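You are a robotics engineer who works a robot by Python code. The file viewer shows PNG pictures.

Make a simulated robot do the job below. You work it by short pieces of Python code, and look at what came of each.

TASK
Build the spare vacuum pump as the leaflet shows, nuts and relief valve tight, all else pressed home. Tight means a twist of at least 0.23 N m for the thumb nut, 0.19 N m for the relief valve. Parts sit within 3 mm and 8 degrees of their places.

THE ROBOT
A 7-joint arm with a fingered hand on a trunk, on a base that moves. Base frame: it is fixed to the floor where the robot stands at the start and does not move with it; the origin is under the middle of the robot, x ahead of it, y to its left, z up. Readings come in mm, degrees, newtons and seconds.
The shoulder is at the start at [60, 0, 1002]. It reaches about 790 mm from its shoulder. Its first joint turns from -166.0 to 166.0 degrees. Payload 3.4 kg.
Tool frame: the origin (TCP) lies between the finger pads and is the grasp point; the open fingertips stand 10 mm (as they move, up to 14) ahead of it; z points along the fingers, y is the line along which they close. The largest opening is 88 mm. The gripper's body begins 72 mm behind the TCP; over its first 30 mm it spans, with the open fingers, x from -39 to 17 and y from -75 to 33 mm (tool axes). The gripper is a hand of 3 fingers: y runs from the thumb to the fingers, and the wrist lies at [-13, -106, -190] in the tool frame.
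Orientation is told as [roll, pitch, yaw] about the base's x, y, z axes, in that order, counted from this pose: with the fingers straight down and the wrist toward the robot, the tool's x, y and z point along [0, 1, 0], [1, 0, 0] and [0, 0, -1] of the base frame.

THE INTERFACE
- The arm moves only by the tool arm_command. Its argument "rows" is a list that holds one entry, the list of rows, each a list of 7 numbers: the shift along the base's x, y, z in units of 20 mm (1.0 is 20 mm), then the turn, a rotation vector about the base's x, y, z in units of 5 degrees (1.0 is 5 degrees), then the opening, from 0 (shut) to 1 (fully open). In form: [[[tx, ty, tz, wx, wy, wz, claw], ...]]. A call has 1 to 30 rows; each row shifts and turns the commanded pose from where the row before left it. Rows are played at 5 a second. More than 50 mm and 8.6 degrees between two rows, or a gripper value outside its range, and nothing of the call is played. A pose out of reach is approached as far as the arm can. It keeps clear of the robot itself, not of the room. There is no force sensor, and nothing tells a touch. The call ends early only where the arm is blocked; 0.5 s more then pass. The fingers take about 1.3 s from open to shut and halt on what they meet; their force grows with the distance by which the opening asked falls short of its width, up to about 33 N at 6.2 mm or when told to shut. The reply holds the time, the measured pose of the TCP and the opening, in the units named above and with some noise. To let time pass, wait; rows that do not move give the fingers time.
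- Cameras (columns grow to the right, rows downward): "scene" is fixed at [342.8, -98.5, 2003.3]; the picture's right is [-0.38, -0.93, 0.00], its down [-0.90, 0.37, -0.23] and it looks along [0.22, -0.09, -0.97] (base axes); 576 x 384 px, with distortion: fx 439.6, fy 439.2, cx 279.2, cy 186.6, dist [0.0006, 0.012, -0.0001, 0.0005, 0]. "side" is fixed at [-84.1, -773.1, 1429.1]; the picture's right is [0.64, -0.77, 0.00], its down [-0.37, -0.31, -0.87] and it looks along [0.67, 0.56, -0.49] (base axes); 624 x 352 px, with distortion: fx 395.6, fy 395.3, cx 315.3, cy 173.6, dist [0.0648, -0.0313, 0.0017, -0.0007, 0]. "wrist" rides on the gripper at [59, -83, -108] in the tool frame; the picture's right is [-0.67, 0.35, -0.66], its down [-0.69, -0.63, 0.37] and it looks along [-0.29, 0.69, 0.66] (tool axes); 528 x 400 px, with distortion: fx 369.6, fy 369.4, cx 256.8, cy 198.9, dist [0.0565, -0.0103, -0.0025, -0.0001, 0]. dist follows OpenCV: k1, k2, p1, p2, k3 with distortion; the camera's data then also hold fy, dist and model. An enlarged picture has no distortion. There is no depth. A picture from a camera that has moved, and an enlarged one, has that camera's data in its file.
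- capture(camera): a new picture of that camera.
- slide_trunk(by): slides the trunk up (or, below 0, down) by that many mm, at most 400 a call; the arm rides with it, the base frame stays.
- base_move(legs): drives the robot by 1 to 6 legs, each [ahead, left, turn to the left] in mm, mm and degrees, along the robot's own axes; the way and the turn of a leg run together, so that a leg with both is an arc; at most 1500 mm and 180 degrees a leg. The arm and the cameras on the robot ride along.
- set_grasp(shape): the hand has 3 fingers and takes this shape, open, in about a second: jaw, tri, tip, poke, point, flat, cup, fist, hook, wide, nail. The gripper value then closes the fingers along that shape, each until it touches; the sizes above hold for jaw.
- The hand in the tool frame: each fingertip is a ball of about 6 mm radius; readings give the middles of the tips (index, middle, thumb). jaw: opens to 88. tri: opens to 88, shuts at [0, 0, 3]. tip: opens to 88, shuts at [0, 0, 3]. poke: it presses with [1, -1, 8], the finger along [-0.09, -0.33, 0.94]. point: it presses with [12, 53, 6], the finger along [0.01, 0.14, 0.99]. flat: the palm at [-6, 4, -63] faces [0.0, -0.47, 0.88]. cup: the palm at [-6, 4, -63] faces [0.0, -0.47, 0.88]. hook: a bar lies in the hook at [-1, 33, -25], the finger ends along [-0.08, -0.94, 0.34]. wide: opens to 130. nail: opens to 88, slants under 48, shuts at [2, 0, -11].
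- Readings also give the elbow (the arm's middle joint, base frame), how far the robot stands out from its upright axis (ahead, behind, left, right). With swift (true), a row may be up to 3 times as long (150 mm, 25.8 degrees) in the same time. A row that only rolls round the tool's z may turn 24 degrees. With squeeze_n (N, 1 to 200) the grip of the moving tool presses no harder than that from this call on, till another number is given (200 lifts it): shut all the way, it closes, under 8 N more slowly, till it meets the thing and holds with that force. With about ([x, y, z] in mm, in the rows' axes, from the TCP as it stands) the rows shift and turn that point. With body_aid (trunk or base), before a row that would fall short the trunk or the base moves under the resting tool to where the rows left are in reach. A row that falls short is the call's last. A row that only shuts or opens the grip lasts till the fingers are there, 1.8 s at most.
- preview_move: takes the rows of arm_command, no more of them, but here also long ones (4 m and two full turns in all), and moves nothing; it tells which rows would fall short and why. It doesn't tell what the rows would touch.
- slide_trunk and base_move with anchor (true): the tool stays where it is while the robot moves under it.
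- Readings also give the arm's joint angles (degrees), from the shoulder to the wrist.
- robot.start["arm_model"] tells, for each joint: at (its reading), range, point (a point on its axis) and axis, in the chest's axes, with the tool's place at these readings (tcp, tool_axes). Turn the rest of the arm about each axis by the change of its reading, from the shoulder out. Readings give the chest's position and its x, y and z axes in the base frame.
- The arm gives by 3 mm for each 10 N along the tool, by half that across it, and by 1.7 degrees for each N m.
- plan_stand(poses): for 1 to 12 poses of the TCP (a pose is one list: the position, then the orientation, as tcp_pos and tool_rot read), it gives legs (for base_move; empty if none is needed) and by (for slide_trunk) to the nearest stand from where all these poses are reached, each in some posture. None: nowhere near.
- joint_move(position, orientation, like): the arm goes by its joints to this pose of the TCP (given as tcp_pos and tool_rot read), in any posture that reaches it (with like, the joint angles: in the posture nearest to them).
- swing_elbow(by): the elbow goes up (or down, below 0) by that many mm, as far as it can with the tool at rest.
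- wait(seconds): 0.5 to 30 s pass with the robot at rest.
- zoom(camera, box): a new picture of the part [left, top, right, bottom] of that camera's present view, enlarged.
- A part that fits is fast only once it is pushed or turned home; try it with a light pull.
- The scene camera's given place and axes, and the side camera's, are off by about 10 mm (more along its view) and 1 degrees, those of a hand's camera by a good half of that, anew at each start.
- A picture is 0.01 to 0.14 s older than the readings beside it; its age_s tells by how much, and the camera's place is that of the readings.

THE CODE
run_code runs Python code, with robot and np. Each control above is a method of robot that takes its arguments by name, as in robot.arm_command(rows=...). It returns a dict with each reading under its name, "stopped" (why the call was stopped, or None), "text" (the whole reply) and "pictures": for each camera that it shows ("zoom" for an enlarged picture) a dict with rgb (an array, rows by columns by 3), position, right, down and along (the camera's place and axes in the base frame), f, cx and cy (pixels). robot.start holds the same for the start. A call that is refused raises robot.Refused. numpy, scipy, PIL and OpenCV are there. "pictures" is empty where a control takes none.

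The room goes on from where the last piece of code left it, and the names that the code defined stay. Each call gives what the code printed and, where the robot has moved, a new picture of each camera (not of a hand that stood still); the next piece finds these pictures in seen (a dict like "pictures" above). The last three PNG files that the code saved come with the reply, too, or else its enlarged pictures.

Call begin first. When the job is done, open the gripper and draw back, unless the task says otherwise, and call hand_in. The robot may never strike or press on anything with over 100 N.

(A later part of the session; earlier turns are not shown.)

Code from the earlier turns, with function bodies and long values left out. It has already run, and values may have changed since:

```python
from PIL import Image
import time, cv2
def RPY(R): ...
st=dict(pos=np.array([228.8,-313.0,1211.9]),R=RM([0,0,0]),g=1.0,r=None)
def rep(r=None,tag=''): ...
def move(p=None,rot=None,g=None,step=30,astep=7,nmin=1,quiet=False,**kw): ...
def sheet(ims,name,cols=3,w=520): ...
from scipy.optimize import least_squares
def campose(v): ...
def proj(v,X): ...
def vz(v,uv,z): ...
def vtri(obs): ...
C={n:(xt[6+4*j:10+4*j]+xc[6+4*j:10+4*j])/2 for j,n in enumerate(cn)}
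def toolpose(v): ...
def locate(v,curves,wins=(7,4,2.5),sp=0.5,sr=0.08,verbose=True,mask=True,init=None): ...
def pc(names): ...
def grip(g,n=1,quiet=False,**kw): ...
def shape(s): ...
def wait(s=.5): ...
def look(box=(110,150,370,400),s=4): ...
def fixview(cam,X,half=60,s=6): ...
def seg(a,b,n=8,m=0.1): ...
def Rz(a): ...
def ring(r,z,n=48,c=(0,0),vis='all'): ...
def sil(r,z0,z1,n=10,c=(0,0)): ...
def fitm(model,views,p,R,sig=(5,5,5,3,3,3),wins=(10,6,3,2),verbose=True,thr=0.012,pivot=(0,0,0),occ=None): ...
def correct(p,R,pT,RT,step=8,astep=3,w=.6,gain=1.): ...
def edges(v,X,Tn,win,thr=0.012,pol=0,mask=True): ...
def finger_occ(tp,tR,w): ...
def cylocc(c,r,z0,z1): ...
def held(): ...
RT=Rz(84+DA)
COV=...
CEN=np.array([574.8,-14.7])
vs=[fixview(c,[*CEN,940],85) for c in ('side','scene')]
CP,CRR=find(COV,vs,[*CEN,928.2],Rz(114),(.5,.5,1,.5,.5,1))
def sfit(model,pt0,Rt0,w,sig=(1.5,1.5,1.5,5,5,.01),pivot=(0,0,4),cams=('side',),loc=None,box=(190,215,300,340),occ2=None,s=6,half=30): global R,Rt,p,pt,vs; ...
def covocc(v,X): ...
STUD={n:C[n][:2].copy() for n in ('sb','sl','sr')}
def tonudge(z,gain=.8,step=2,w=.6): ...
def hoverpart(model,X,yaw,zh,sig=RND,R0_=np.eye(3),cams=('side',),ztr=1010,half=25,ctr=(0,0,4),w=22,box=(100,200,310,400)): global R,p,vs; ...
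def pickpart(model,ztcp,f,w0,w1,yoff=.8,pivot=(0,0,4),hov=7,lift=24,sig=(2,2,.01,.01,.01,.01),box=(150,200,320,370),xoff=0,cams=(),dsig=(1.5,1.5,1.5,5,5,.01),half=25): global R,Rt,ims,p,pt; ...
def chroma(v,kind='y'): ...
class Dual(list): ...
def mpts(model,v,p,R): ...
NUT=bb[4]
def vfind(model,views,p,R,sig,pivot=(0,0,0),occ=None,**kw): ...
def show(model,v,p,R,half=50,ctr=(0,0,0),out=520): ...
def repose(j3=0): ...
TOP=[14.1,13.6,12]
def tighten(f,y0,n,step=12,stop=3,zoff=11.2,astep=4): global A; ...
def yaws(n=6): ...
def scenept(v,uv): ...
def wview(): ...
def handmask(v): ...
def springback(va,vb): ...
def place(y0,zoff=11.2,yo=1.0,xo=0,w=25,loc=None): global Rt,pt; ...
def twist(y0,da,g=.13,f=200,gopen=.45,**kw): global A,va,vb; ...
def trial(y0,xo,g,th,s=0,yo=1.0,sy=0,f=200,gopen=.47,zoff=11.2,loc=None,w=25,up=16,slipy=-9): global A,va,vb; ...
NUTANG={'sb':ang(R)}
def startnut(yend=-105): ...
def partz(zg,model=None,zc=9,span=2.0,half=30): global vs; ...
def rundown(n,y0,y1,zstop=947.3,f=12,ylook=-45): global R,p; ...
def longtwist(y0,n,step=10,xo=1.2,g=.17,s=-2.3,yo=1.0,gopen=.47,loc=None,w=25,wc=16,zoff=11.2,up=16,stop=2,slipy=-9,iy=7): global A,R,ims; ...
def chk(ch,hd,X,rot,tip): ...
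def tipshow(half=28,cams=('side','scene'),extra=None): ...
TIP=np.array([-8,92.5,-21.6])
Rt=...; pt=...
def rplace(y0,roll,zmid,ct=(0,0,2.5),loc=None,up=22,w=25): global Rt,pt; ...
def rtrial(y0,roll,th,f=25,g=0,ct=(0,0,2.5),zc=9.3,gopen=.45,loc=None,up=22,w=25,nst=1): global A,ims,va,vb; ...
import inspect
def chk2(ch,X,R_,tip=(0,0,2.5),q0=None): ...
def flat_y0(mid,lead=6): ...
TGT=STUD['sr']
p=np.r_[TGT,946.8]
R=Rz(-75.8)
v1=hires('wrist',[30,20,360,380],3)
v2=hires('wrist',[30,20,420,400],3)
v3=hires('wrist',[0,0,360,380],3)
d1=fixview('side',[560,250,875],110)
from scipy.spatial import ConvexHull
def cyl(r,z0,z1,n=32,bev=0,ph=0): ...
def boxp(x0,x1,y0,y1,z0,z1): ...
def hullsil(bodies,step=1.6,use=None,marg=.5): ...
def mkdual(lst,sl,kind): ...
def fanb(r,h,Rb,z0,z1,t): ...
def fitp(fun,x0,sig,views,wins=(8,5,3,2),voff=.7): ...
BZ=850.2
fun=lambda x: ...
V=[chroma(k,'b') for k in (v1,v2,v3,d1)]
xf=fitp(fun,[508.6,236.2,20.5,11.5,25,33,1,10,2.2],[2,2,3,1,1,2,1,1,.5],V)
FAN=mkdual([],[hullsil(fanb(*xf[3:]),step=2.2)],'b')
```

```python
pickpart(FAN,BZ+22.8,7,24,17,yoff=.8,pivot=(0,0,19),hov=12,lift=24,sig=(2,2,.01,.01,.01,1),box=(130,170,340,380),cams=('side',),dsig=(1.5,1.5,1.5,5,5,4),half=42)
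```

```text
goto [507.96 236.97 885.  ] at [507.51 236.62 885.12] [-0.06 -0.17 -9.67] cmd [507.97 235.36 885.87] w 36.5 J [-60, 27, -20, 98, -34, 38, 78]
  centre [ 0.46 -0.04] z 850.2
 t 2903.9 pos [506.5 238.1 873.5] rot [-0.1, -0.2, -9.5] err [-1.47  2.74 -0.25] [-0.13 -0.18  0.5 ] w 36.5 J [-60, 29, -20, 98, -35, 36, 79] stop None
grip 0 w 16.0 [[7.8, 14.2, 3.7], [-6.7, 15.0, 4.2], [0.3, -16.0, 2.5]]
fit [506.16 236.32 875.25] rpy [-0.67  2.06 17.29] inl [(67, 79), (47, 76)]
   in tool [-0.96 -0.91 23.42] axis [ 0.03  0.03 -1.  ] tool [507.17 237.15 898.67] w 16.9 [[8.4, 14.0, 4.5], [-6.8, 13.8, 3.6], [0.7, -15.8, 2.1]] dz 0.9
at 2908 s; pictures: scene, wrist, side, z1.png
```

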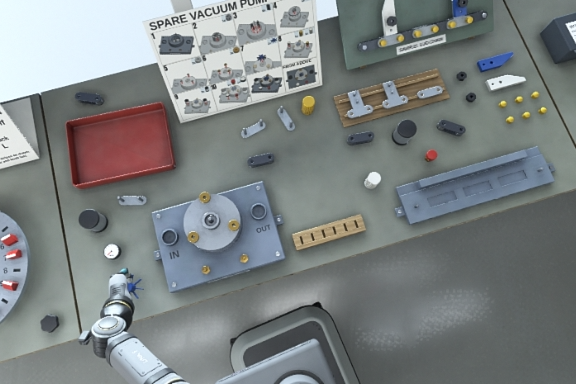

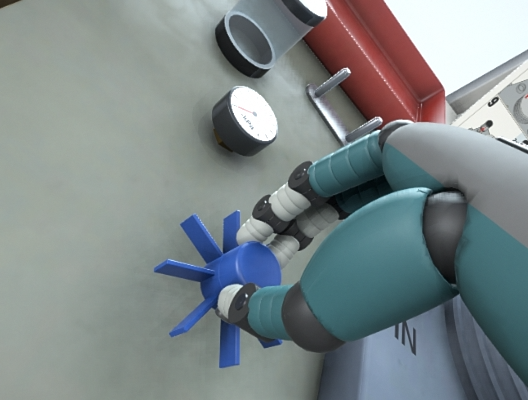

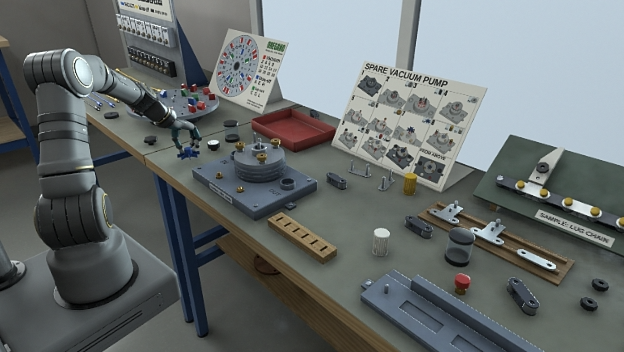

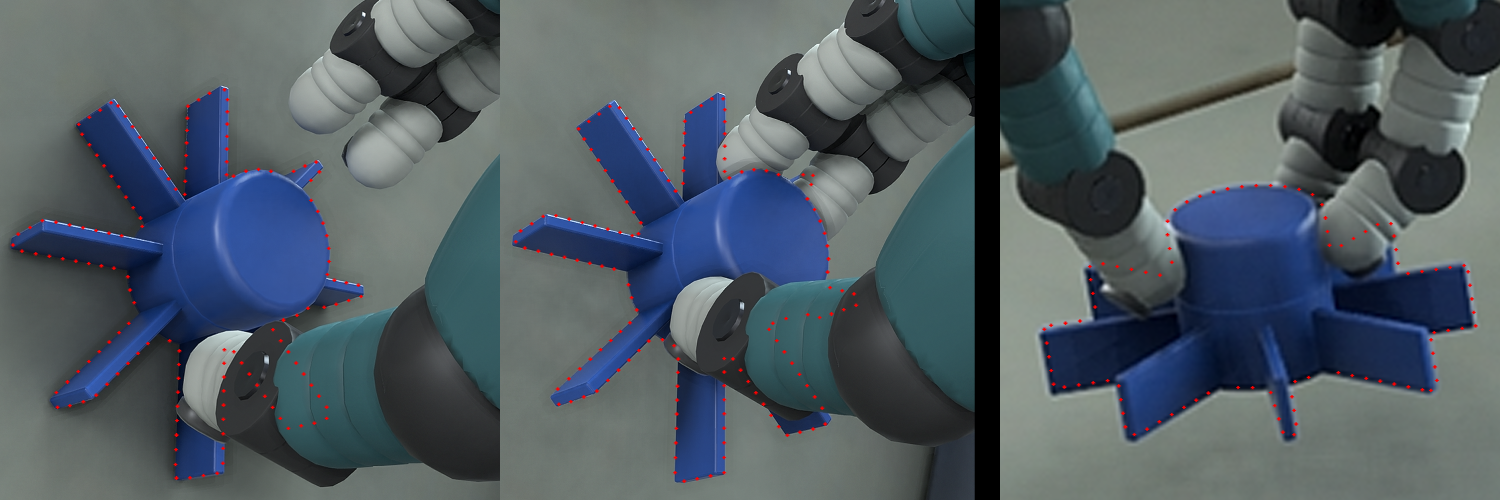

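```python
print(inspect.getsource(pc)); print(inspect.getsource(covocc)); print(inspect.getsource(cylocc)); print(CP,RPY(CRR) if 0 else CRR.round(3), len(COV))
for f in COV:
    X,_=f(np.array([0,0,300.])); print(len(X),np.linalg.norm(X[:,:2],axis=1).round(1)[:2],X[:,2].min(),X[:,2].max(),X[:,:2].mean(0).round(1))
move([*st['pos'][:2],1030],step=15,quiet=True)
TGT=np.array(CEN[:2],float); p,R=held(); RT=Rz(-6)
correct(p,R,[*TGT,1005],RT,step=20,astep=5); p,R=held(); correct(p,R,[*TGT,988],RT,step=8); rep()
sfit(FAN,pt,Rt,17,sig=(1,1,1,3,3,3),pivot=(0,0,19),cams=('side',),box=(60,150,340,400),s=4,half=70)
Image.fromarray(vs[0]['rgb']).save('z2.png'); sheet([show(FAN,k,p,R,55,(0,0,0),600) for k in vs],'z1.png',2,600)
```

```text
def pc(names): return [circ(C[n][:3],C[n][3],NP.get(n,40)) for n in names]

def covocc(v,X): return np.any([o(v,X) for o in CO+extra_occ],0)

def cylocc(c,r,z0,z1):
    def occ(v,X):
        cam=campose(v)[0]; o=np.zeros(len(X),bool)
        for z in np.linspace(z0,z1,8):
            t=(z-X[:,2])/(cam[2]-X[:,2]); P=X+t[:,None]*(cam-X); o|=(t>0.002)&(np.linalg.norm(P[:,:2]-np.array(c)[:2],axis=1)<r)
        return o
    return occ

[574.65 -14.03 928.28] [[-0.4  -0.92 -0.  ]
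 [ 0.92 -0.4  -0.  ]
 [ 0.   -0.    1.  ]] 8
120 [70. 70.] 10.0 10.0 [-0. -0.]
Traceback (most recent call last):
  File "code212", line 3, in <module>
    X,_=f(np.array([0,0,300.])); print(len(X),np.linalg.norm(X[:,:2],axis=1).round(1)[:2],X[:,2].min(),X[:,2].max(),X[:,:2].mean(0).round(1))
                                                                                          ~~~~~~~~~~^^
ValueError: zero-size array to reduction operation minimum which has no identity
at 2908 s; pictures: none, as the robot has not moved
```

```python
print({k:np.round(v,1).tolist() for k,v in C.items()}, CEN)
for f in COV:
    X,_=f(np.array([300,0,300.]))
    if len(X): print(len(X),np.linalg.norm(X[:,:2],axis=1).round(1)[:2],X[:,2].min(),X[:,2].max())
move([*st['pos'][:2],1030],step=15,quiet=True)
TGT=np.array(CEN[:2],float); p,R=held(); RT=Rz(-6)
correct(p,R,[*TGT,1005],RT,step=20,astep=5); p,R=held(); correct(p,R,[*TGT,988],RT,step=8); rep()
sfit(FAN,pt,Rt,17,sig=(1,1,1,3,3,3),pivot=(0,0,19),cams=('side',),box=(60,150,340,400),s=4,half=70)
Image.fromarray(vs[0]['rgb']).save('z2.png'); sheet([show(FAN,k,p,R,55,(0,0,0),600) for k in vs],'z1.png',2,600)
```

```text
{'bore': [579.7, -15.3, 928.2, 42.0], 'outer': [574.7, -14.7, 928.2, 70.1], 'inI': [587.1, 102.8, 897.3, 17.4], 'inO': [587.1, 102.9, 897.3, 20.0], 'outI': [562.3, -132.4, 897.3, 17.4], 'outO': [562.3, -132.4, 897.3, 20.0], 'sb': [632.6, -20.8, 953.7, 3.0], 'sl': [551.2, 38.4, 953.7, 3.0], 'sr': [540.6, -61.7, 953.7, 3.0], 'sh': [575.1, -14.5, 971.7, 3.3]} [574.8 -14.7]
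120 [70. 70.] 10.0 10.0
39 [70. 70.] 0.0 0.0
40 [15.2 15.2] 30.0 30.0
19 [21. 21.] 29.2 29.2
19 [21. 21.] 10.0 10.0
20 [62.6 62.4] 10.0 10.0
20 [55.8 57.2] 10.0 10.0
20 [55.8 54.7] 10.0 10.0
 t 2916.2 pos [ 576.9  -13.8 1011. ] rot [1.4, -1.7, -33.1] err [-0.58  2.61 -1.5 ] [-0.2  -0.08  0.08] w 18.0 J [-38, 11, -28, 96, -27, 47, 58] stop None
fit [575.93 -13.33 988.53] rpy [ 1.51 -2.29 -5.48] inl [(72, 87), (36, 50)]
   in tool [-0.29 -0.89 22.77] axis [-0.02  0.01 -1.  ] tool [ 575.97  -13.69 1011.31] w 18.0 [[7.5, 12.5, 2.7], [-6.6, 14.4, 3.0], [0.8, -16.7, 2.9]] dz -1.2
at 2916 s; pictures: scene, wrist, side, z2.png, z1.png
```

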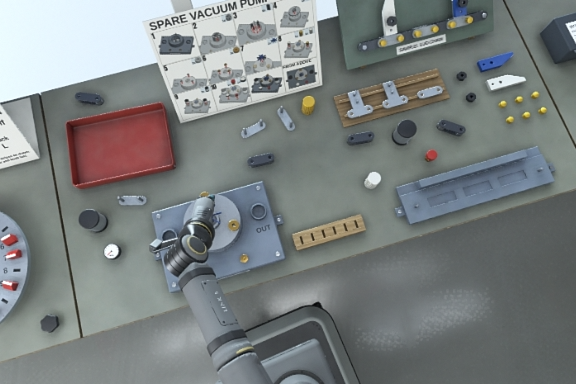

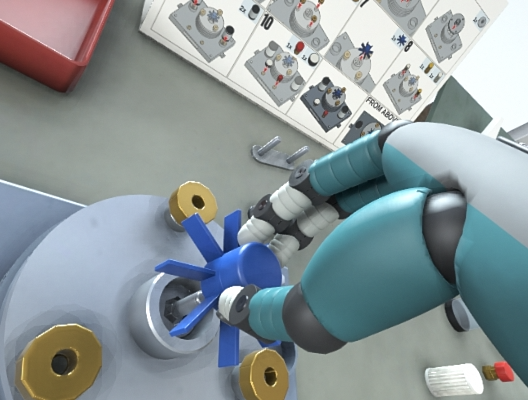

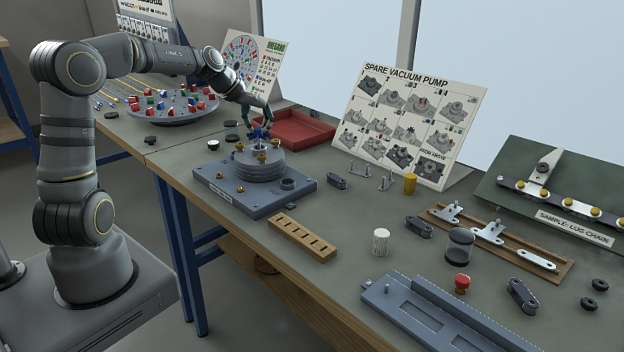

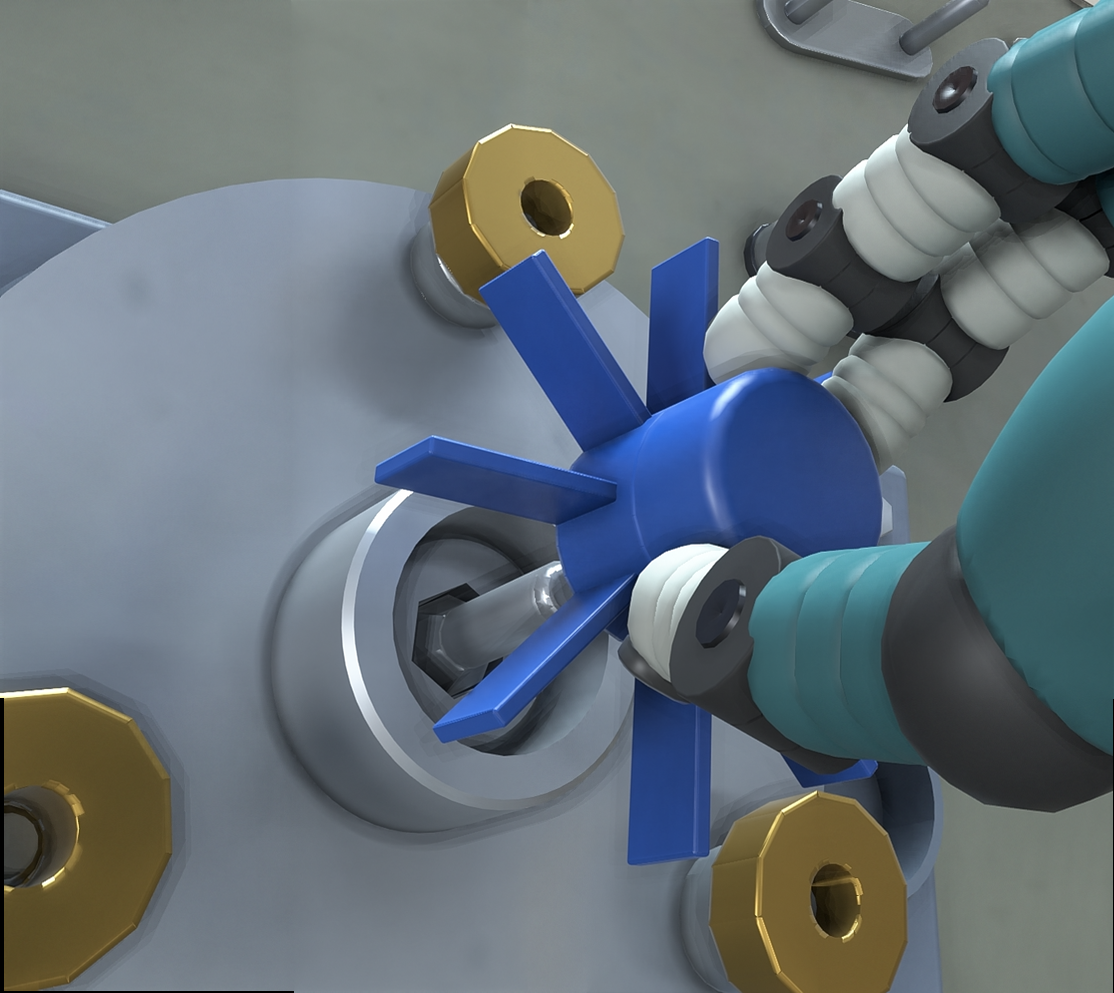

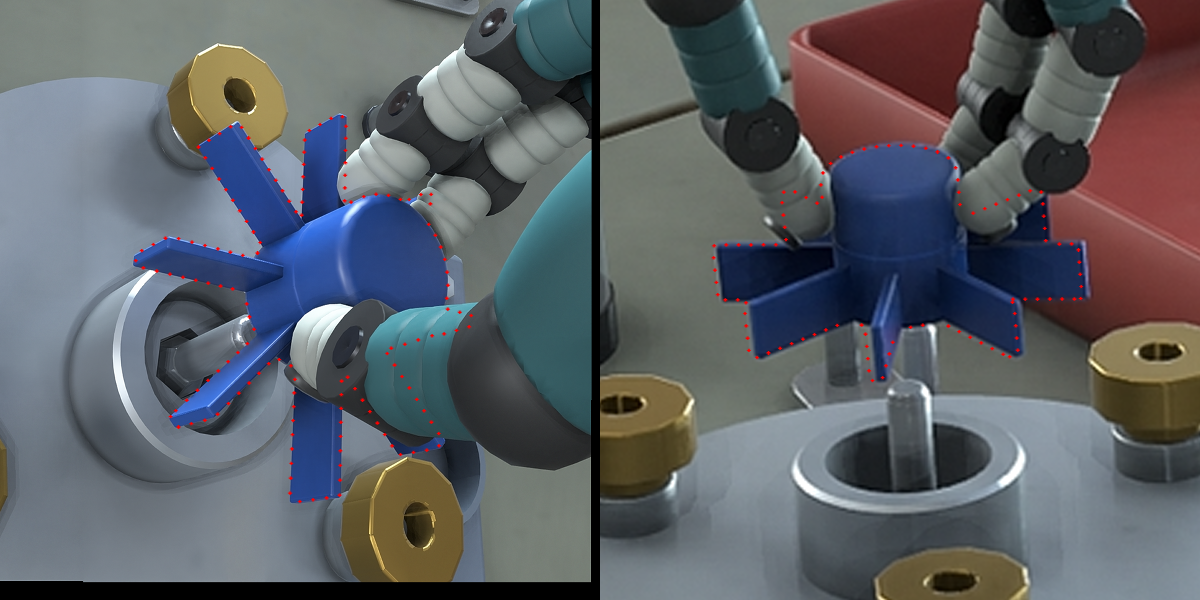

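```python
print(TOP, NUTANG)
def polyring(r,z,n,a0,c,k=3):
    an=np.radians(a0+np.arange(n+1)*360./n); P=np.c_[c[0]+r*np.cos(an),c[1]+r*np.sin(an),np.full(n+1,z)]
    o=[seg(P[i]*.8+P[i+1]*.2,P[i]*.2+P[i+1]*.8,k) for i in range(n)]
    return np.concatenate([q[0] for q in o]),np.concatenate([q[1] for q in o])
def pumpfeat(v,shaft=True):
    X,Tn=mpts(COV[:1]+COV[2:5],v,CP,CRR); L=[(CP+X@CRR.T,Tn@CRR.T)]
    for n in STUD:
        R_=Rz(NUTANG[n]); X,Tn=mpts(list(NUT.sil),v,np.r_[STUD[n],946.8],R_); k=X[:,2]>9; L.append((np.r_[STUD[n],946.8]+X[k]@R_.T,Tn[k]@R_.T))
    if shaft:
        X,Tn=mpts([sil(4.5,960,969,6)],v,np.array([575.1,-14.5,0]),np.eye(3)); L.append((X+[575.1,-14.5,0],Tn))
    return np.concatenate([k[0] for k in L]),np.concatenate([k[1] for k in L])
def ploc(v,w,r,h,verbose=True,feat=None):
    X,Tn=(feat or pumpfeat)(v); tp,tR=toolpose(v); hp=tp+tR@pt
    o=finger_occ(tp,tR,w)(v,X)|(covocc(v,X)&(X[:,2]<956))
    for rr,(z0,z1) in zip(r,h): o|=cylocc(hp[:2],rr,hp[2]+z0,hp[2]+z1)(v,X)
    v['feat']=X[~o]
    return locate(v,[(X[~o],Tn[~o])],wins=(10,6,3,2),verbose=verbose,sp=.8,mask=False)
def featim(v):
    im=v['rgb'].copy()
    for u in proj(v,v['feat']): cv2.circle(im,(int(round(u[0])),int(round(u[1]))),2,(255,0,0),-1)
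    return im
def ffit(**kw):
    sfit(FAN,pt,Rt,17,sig=(1,1,1,2,2,2),pivot=(0,0,19),cams=('side',),box=(20,160,340,400),s=4,half=50,loc=lambda v:ploc(v,17,[13],[(0,26)]))
    print('   off',p[:2]-TGT,'z',p[2].round(1))
TGT=np.array([575.0,-14.5])
correct(p,R,[*TGT,977],RT,step=4); ffit()
Image.fromarray(featim(vs[0])).save('z2.png'); sheet([show(FAN,k,p,R,45,(0,0,0),600) for k in vs],'z1.png',2,600)
```

```text
[14.1, 13.6, 12] {'sb': np.float64(115.02170695800596), 'sl': np.float64(-128.46788882712875), 'sr': np.float64(-84.91002238363492)}
locate [ 0.75 -0.08  0.03  0.05 -0.    0.04] inl 88 / 120
fit [576.29 -15.67 976.91] rpy [ 0.26  0.05 -5.91] inl [(55, 86), (63, 71)]
   in tool [-0.39 -0.83 22.96] axis [-0.02  0.01 -1.  ] tool [577.26 -15.52 999.87] w 18.0 [[7.5, 12.5, 2.7], [-6.6, 14.4, 3.0], [0.8, -16.7, 2.9]] dz -1.1
   off [ 1.29 -1.17] z 976.9
at 2918 s; pictures: scene, wrist, side, z2.png, z1.png
```

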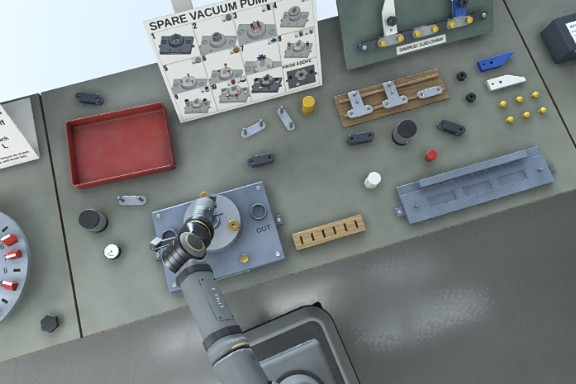

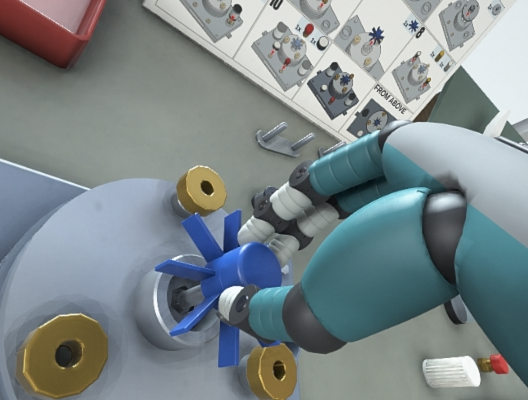

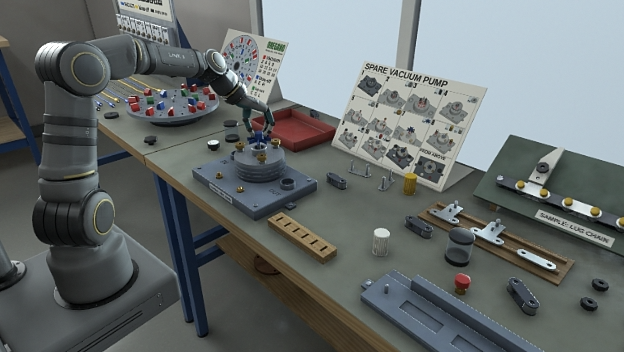

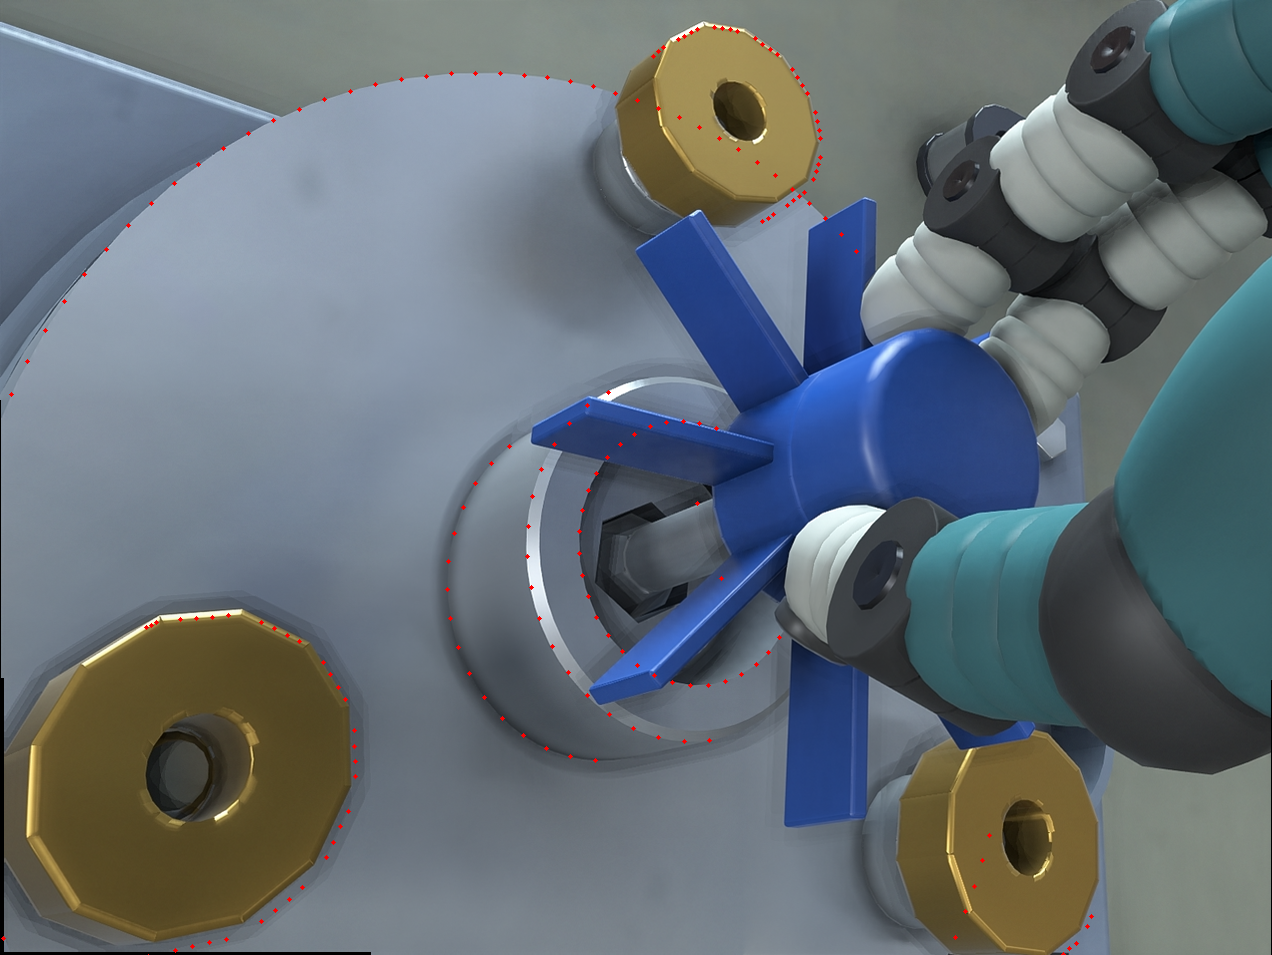

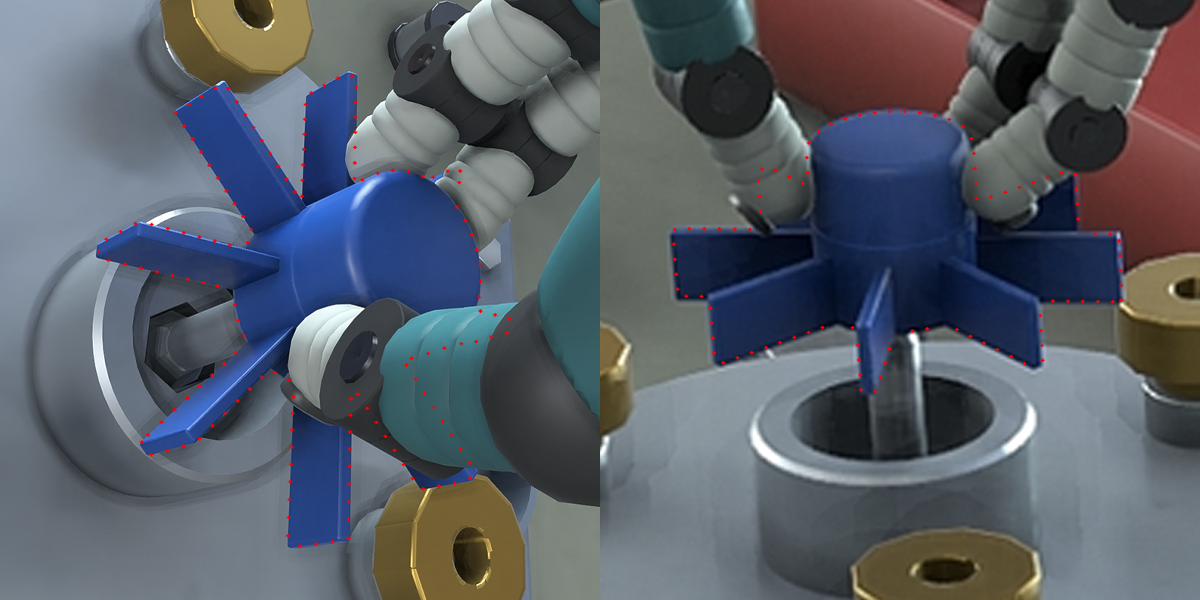

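```python
tonudge(975,.7); ffit()
SH=[sil(4.5,955,969,10),ring(15.2,958.3),ring(21,957.5,vis='front')]
ps,_=fitm(SH,[vs[1]],[575,-14.5,0],np.eye(3),sig=(1,1,.5,.001,.001,.001),wins=(6,4,3))
sheet([show(FAN,vs[1],p,R,35,(0,0,0),700),show(SH,vs[1],np.array([575,-14.5,0]),np.eye(3),35,(0,0,975),700)],'z1.png',2,700)
```

```text
locate [0.26 0.45 0.48 0.05 0.06 0.02] inl 92 / 126
fit [575.05 -14.53 975.83] rpy [ 0.43  0.36 -6.73] inl [(58, 82), (64, 71)]
   in tool [-0.38 -0.8  23.09] axis [-0.02  0.01 -1.  ] tool [575.99 -14.37 998.92] w 18.0 [[7.9, 14.2, 3.5], [-6.6, 14.4, 3.0], [2.3, -16.5, 1.8]] dz -0.1
   off [ 0.05 -0.03] z 975.8
fit [574.18 -14.49  -0.24] rpy [ 0. -0. -0.] inl [(78, 83)]
at 2919 s; pictures: scene, wrist, side, z1.png
```

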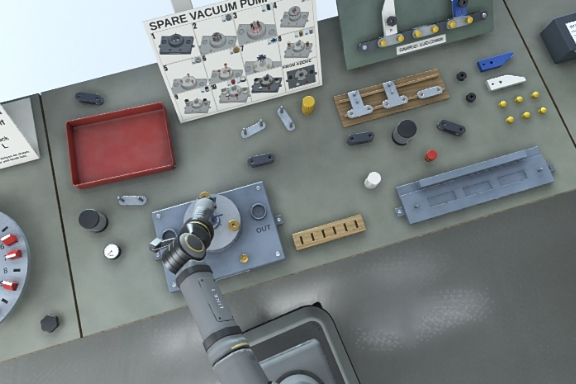

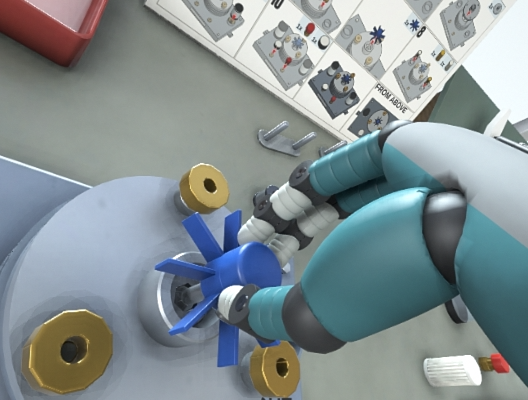

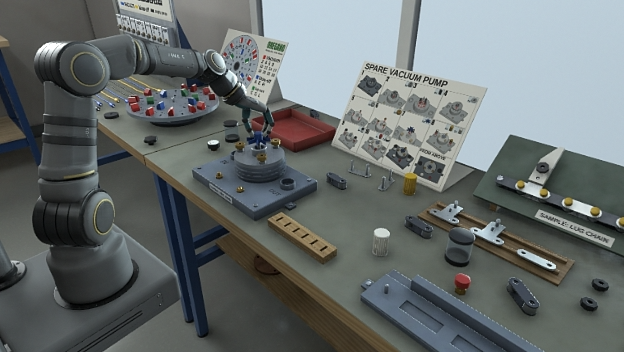

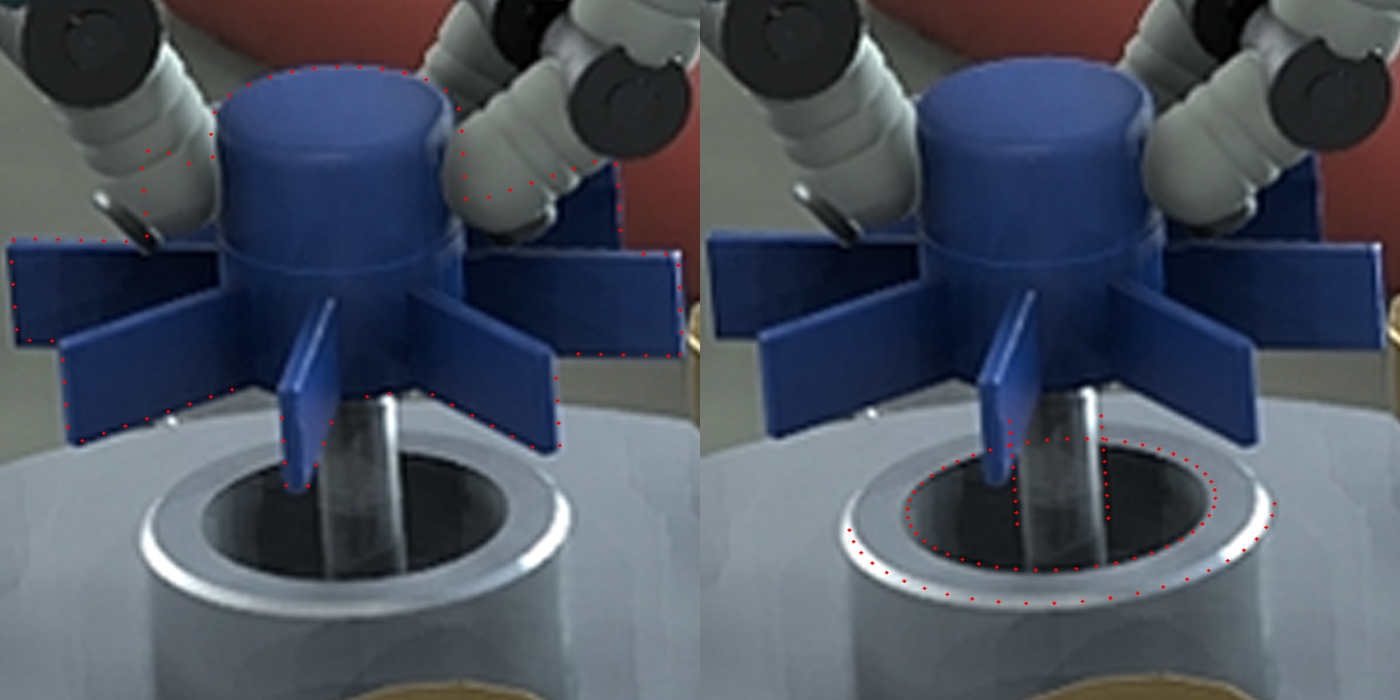

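```python
for z in (972.5,969.5,966):
    tonudge(z,.5); ffit()
    if p[2]>z+1.3 or np.linalg.norm(R[:2,2])>.06: break
sheet([show(FAN,k,p,R,40,(0,0,5),600) for k in vs],'z1.png',2,600)
```

```text
locate [-0.1   0.66  0.82  0.12  0.04  0.07] inl 67 / 101
fit [575.96 -14.63 972.16] rpy [-0.3  -0.67 -7.7 ] inl [(49, 57), (66, 75)]
   in tool [-0.52  0.16 24.16] axis [-0.01 -0.01 -1.  ] tool [576.21 -13.83 996.32] w 16.7 [[7.9, 14.2, 3.5], [-6.6, 14.4, 3.0], [1.9, -16.8, 3.0]] dz 0.6
   off [ 0.96 -0.13] z 972.2
locate [0.55 0.94 0.67 0.   0.05 0.06] inl 91 / 119
fit [575.48 -14.58 968.85] rpy [ 0.08  0.24 -5.53] inl [(57, 68), (58, 74)]
   in tool [-0.74 -0.39 23.45] axis [-0.01  0.01 -1.  ] tool [576.31 -13.86 992.29] w 16.7 [[7.9, 14.2, 3.5], [-6.6, 14.4, 3.0], [0.1, -15.3, 2.9]] dz -0.8
   off [ 0.48 -0.08] z 968.9
locate [0.41 0.55 0.08 0.07 0.02 0.09] inl 85 / 121
fit [575.24 -14.3  966.45] rpy [ 0.35 -0.02 -7.85] inl [(57, 69), (61, 74)]
   in tool [-0.11 -0.36 23.37] axis [-0.02  0.01 -1.  ] tool [575.68 -14.09 989.82] w 18.0 [[7.9, 14.2, 3.5], [-6.6, 14.4, 3.0], [2.1, -16.5, 1.6]] dz -0.4
   off [0.24 0.2 ] z 966.5
at 2923 s; pictures: scene, wrist, side, z1.png
```

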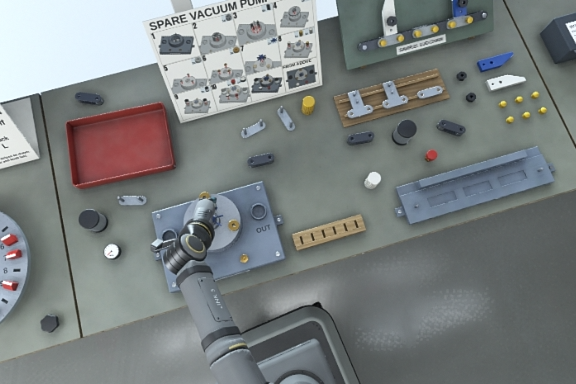

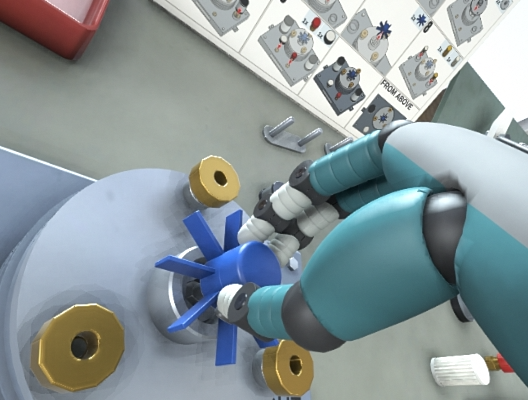

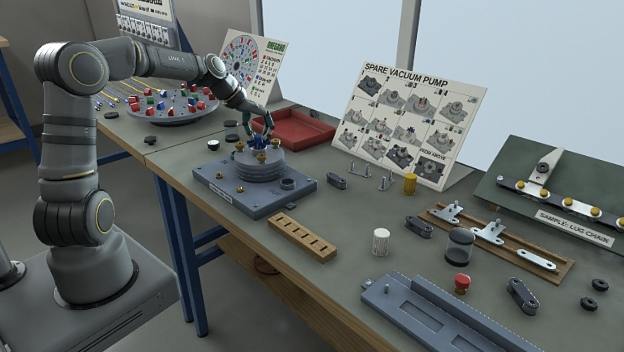

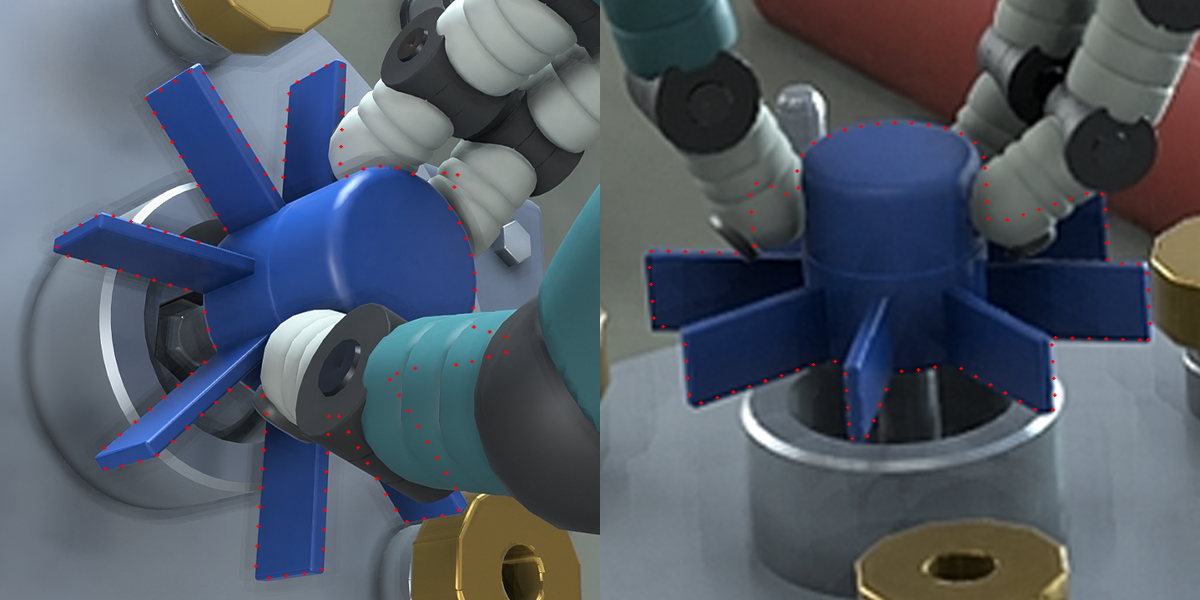

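```python
for i in range(4):
    z=p[2]-2.5; tonudge(z,.3); ffit()
    if p[2]>z+1.5 or np.linalg.norm(R[:2,2])>.06 or p[2]<959.5: break
sheet([show(FAN,k,p,R,40,(0,0,5),600) for k in vs],'z1.png',2,600)
```

```text
locate [ 0.42 -0.12  1.35  0.12  0.08  0.13] inl 60 / 84
fit [575.22 -14.82 964.31] rpy [ 0.21  1.48 -7.07] inl [(45, 58), (55, 71)]
   in tool [-0.97 -0.46 23.95] axis [-0.    0.03 -1.  ] tool [576.27 -13.99 988.24] w 18.2 [[7.9, 14.2, 3.5], [-6.6, 14.4, 3.0], [1.2, -16.9, 2.2]] dz 0.5
   off [ 0.22 -0.32] z 964.3
locate [ 0.8  -0.64  0.05  0.11 -0.06  0.06] inl 65 / 86
fit [575.15 -14.62 961.77] rpy [ 0.7   0.63 -7.18] inl [(60, 76), (62, 72)]
   in tool [-0.33 -0.67 23.2 ] axis [-0.02  0.02 -1.  ] tool [575.93 -14.43 984.96] w 18.3 [[7.9, 14.2, 3.5], [-6.6, 14.4, 3.0], [1.7, -15.2, 2.2]] dz -0.2
   off [ 0.15 -0.12] z 961.8
locate [-0.14  0.4   0.27  0.04  0.02  0.01] inl 50 / 66
fit [574.51 -14.84 959.33] rpy [ 0.93  0.35 -7.04] inl [(56, 72), (69, 71)]
   in tool [-0.14 -0.56 23.23] axis [-0.03  0.02 -1.  ] tool [575.13 -14.71 982.56] w 18.3 [[7.9, 14.2, 3.5], [-6.6, 14.4, 3.0], [1.7, -15.2, 2.2]] dz -0.1
   off [-0.49 -0.34] z 959.3
at 2928 s; pictures: scene, wrist, side, z1.png
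```

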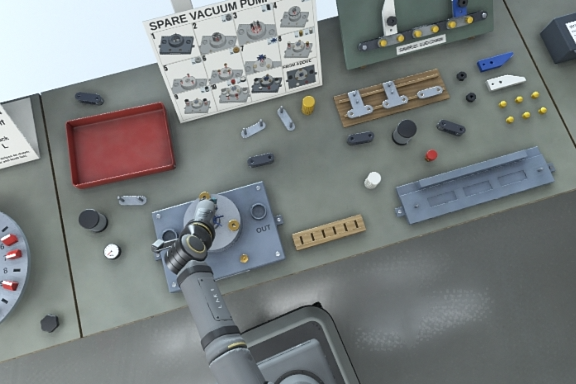

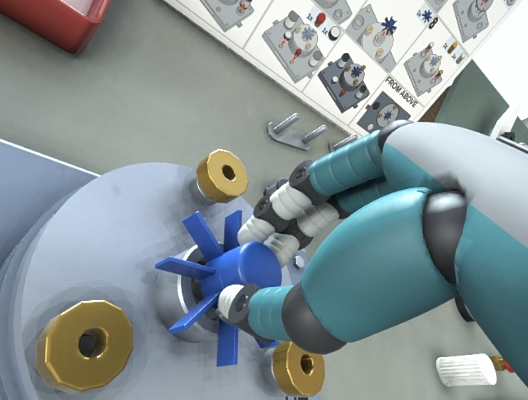

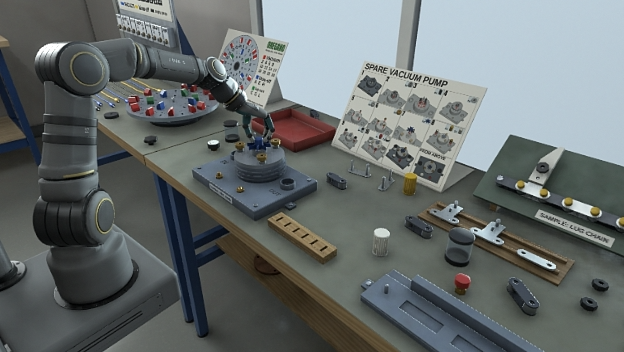

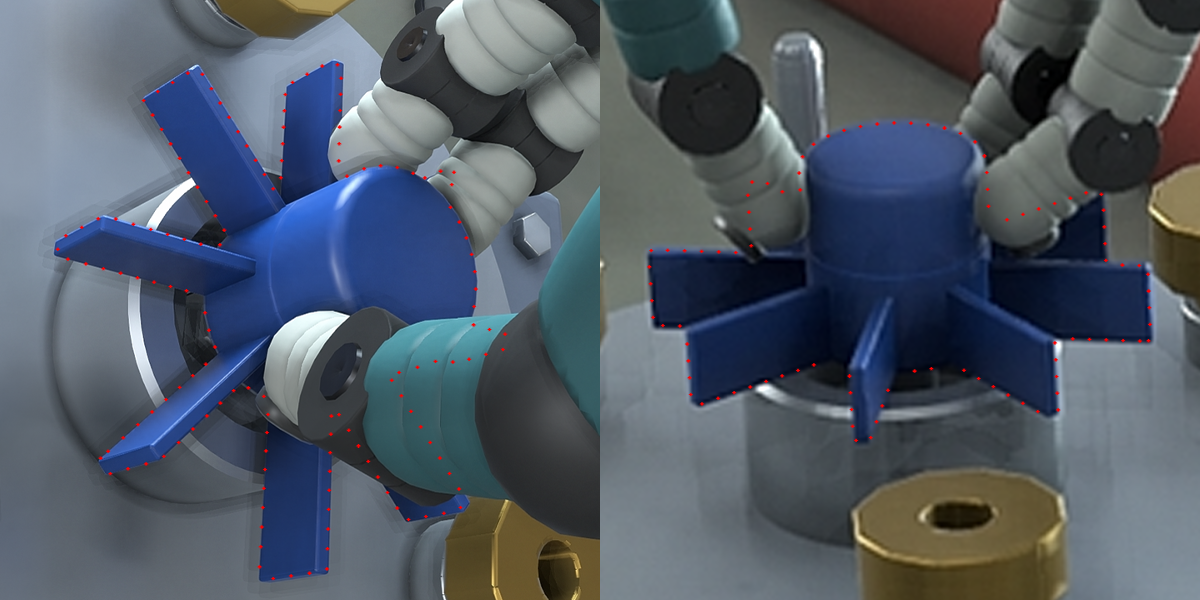

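```python
for i in range(2):
    z=p[2]-2; tonudge(z,.3); ffit()
sheet([show(FAN,k,p,R,40,(0,0,5),600) for k in vs],'z1.png',2,600)
```

```text
locate [ 0.15  0.43  0.92  0.04 -0.    0.06] inl 52 / 74
fit [574.97 -14.65 958.01] rpy [ 0.56  0.56 -6.23] inl [(45, 60), (62, 75)]
   in tool [-1.29 -0.08 23.22] axis [-0.02  0.02 -1.  ] tool [575.82 -13.31 981.21] w 16.6 [[6.5, 11.6, 2.3], [-6.5, 14.3, 3.2], [-0.2, -15.3, 1.8]] dz 0.5
   off [-0.03 -0.15] z 958.0
locate [ 0.51 -0.33  0.28  0.08 -0.02  0.11] inl 69 / 105
fit [575.16 -14.44 958.1 ] rpy [ 0.43  0.15 -6.17] inl [(60, 74), (67, 73)]
   in tool [-0.89 -0.73 22.15] axis [-0.02  0.01 -1.  ] tool [576.26 -13.86 980.25] w 15.6 [[6.5, 11.6, 2.3], [-6.8, 12.7, 3.0], [1.0, -14.3, 1.9]] dz 1.5
   off [0.16 0.06] z 958.1
at 2930 s; pictures: scene, wrist, side, z1.png
```

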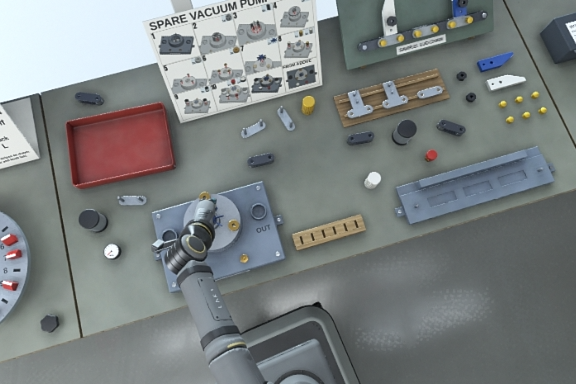

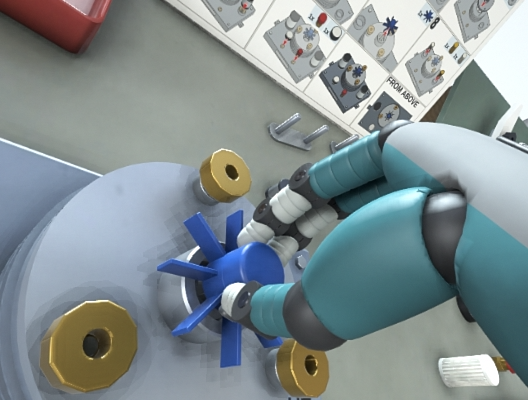

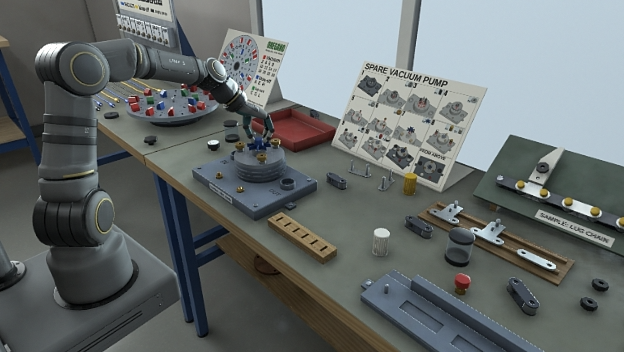

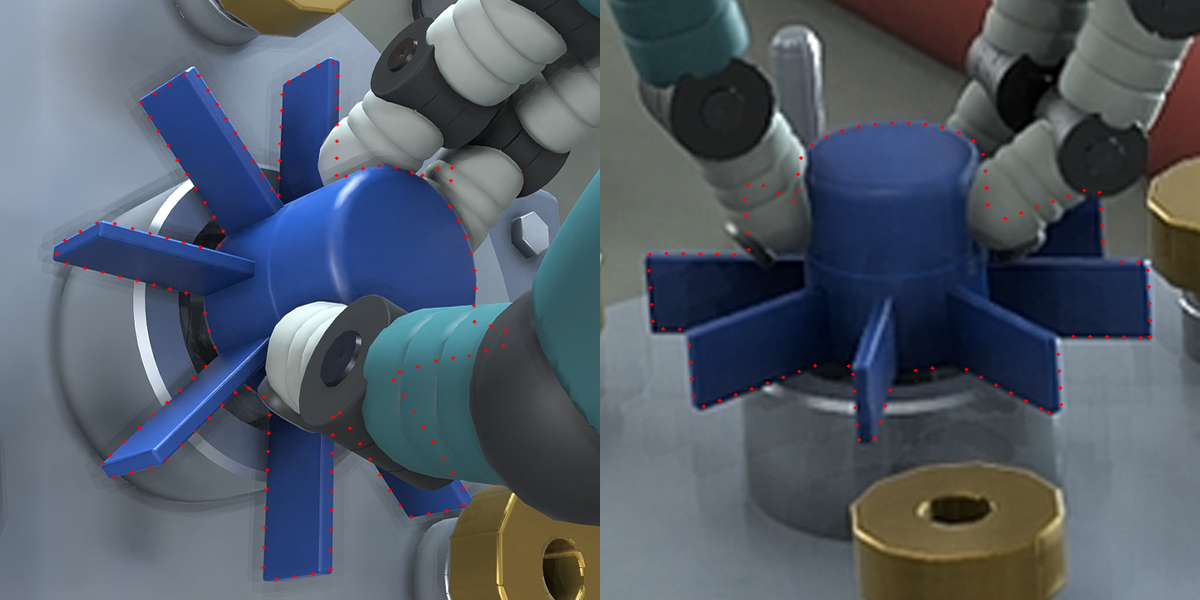

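```python
grip(.42); wait(.4); move(st['pos']+[0,0,40],step=8,quiet=True); move([*TGT,1035],[0,0,-33],quiet=True); wait()
def fanloc():
    global p,R,vs
    v=look((20,160,340,400),4); ploc(v,24,[],[]); d=fixview('side',[*TGT,970],45); vs=[v,d]
    p,R=vfind(FAN,vs,p,R,(.7,.7,1.5,2,2,3),(0,0,8),finger_occ(*toolpose(v),24))
fanloc(); shape('poke'); wait(.5); print(st['r']['fingertips']); grip(0,squeeze_n=30); wait(.5)
```

```text
grip 0.42 w 38.7 [[7.1, 26.5, 2.3], [-7.7, 25.7, 2.4], [-0.2, -26.2, 2.2]]
Traceback (most recent call last):
  File "code219", line 1, in <module>
    grip(.42); wait(.4); move(st['pos']+[0,0,40],step=8,quiet=True); move([*TGT,1035],[0,0,-33],quiet=True); wait()
               ~~~~^^^^
  File "code21", line 3, in wait
    st['r']=robot.wait(seconds=s); return st['r']
            ~~~~~~~~~~^^^^^^^^^^^
Refused: 0.4 is not a number from 0.5 to 30
at 2932 s; pictures: scene, wrist, side
```

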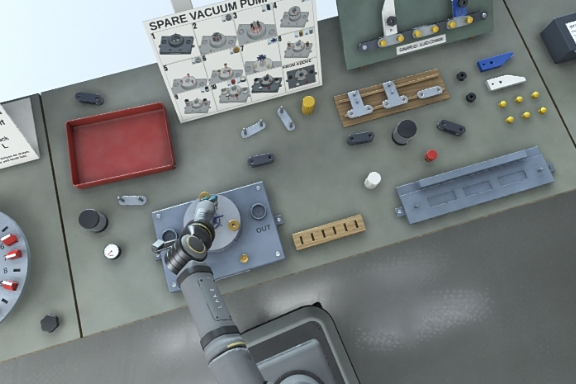

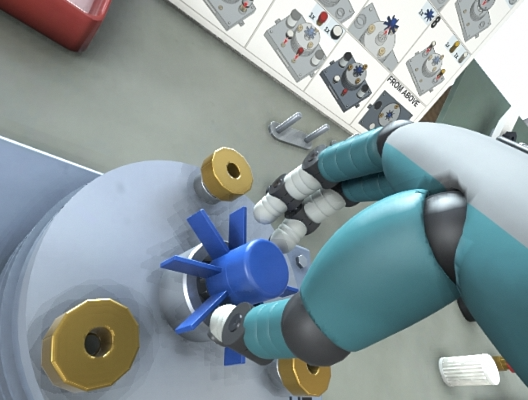

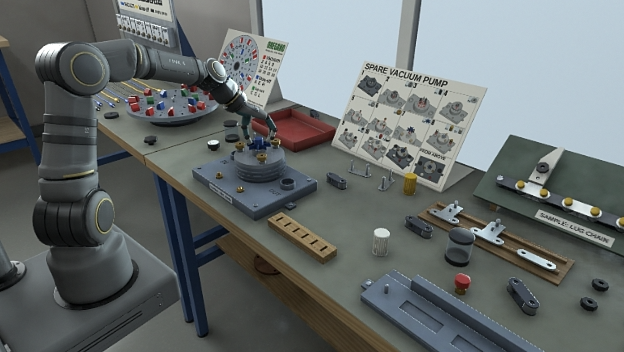

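```python
move(st['pos']+[0,0,25],step=8,quiet=True); move([*TGT,1012],[0,0,-33],quiet=True); wait()
def fanloc():
    global p,R,vs
    v=look((20,160,340,400),4); ploc(v,24,[],[]); d=fixview('side',[*TGT,970],45); vs=[v,d]
    p,R=vfind(FAN,vs,p,R,(.7,.7,1.5,2,2,3),(0,0,8),finger_occ(*toolpose(v),24))
fanloc(); move([*TGT,1030],quiet=True); shape('poke'); wait(.5); print(st['r']['fingertips'],TIP)
```

```text
locate [ 0.6   0.46  1.21  0.18 -0.03  0.05] inl 108 / 141
fit [575.51 -14.39 959.36] rpy [ 0.54 -0.07 -6.  ] inl [(77, 108), (79, 91)]
poke 0.0 [[1.6, 5.5, 4.0], [-7.8, -2.0, -35.1], [9.1, 1.8, -30.6]]
[[1.7, 1.1, 2.4], [-8.0, -2.9, -38.8], [5.4, -2.3, -34.2]] [ -8.   92.5 -21.6]
at 2937 s; pictures: scene, wrist, side, 11301_zoom.png, 11302_zoom.png, 11303_zoom.png
```

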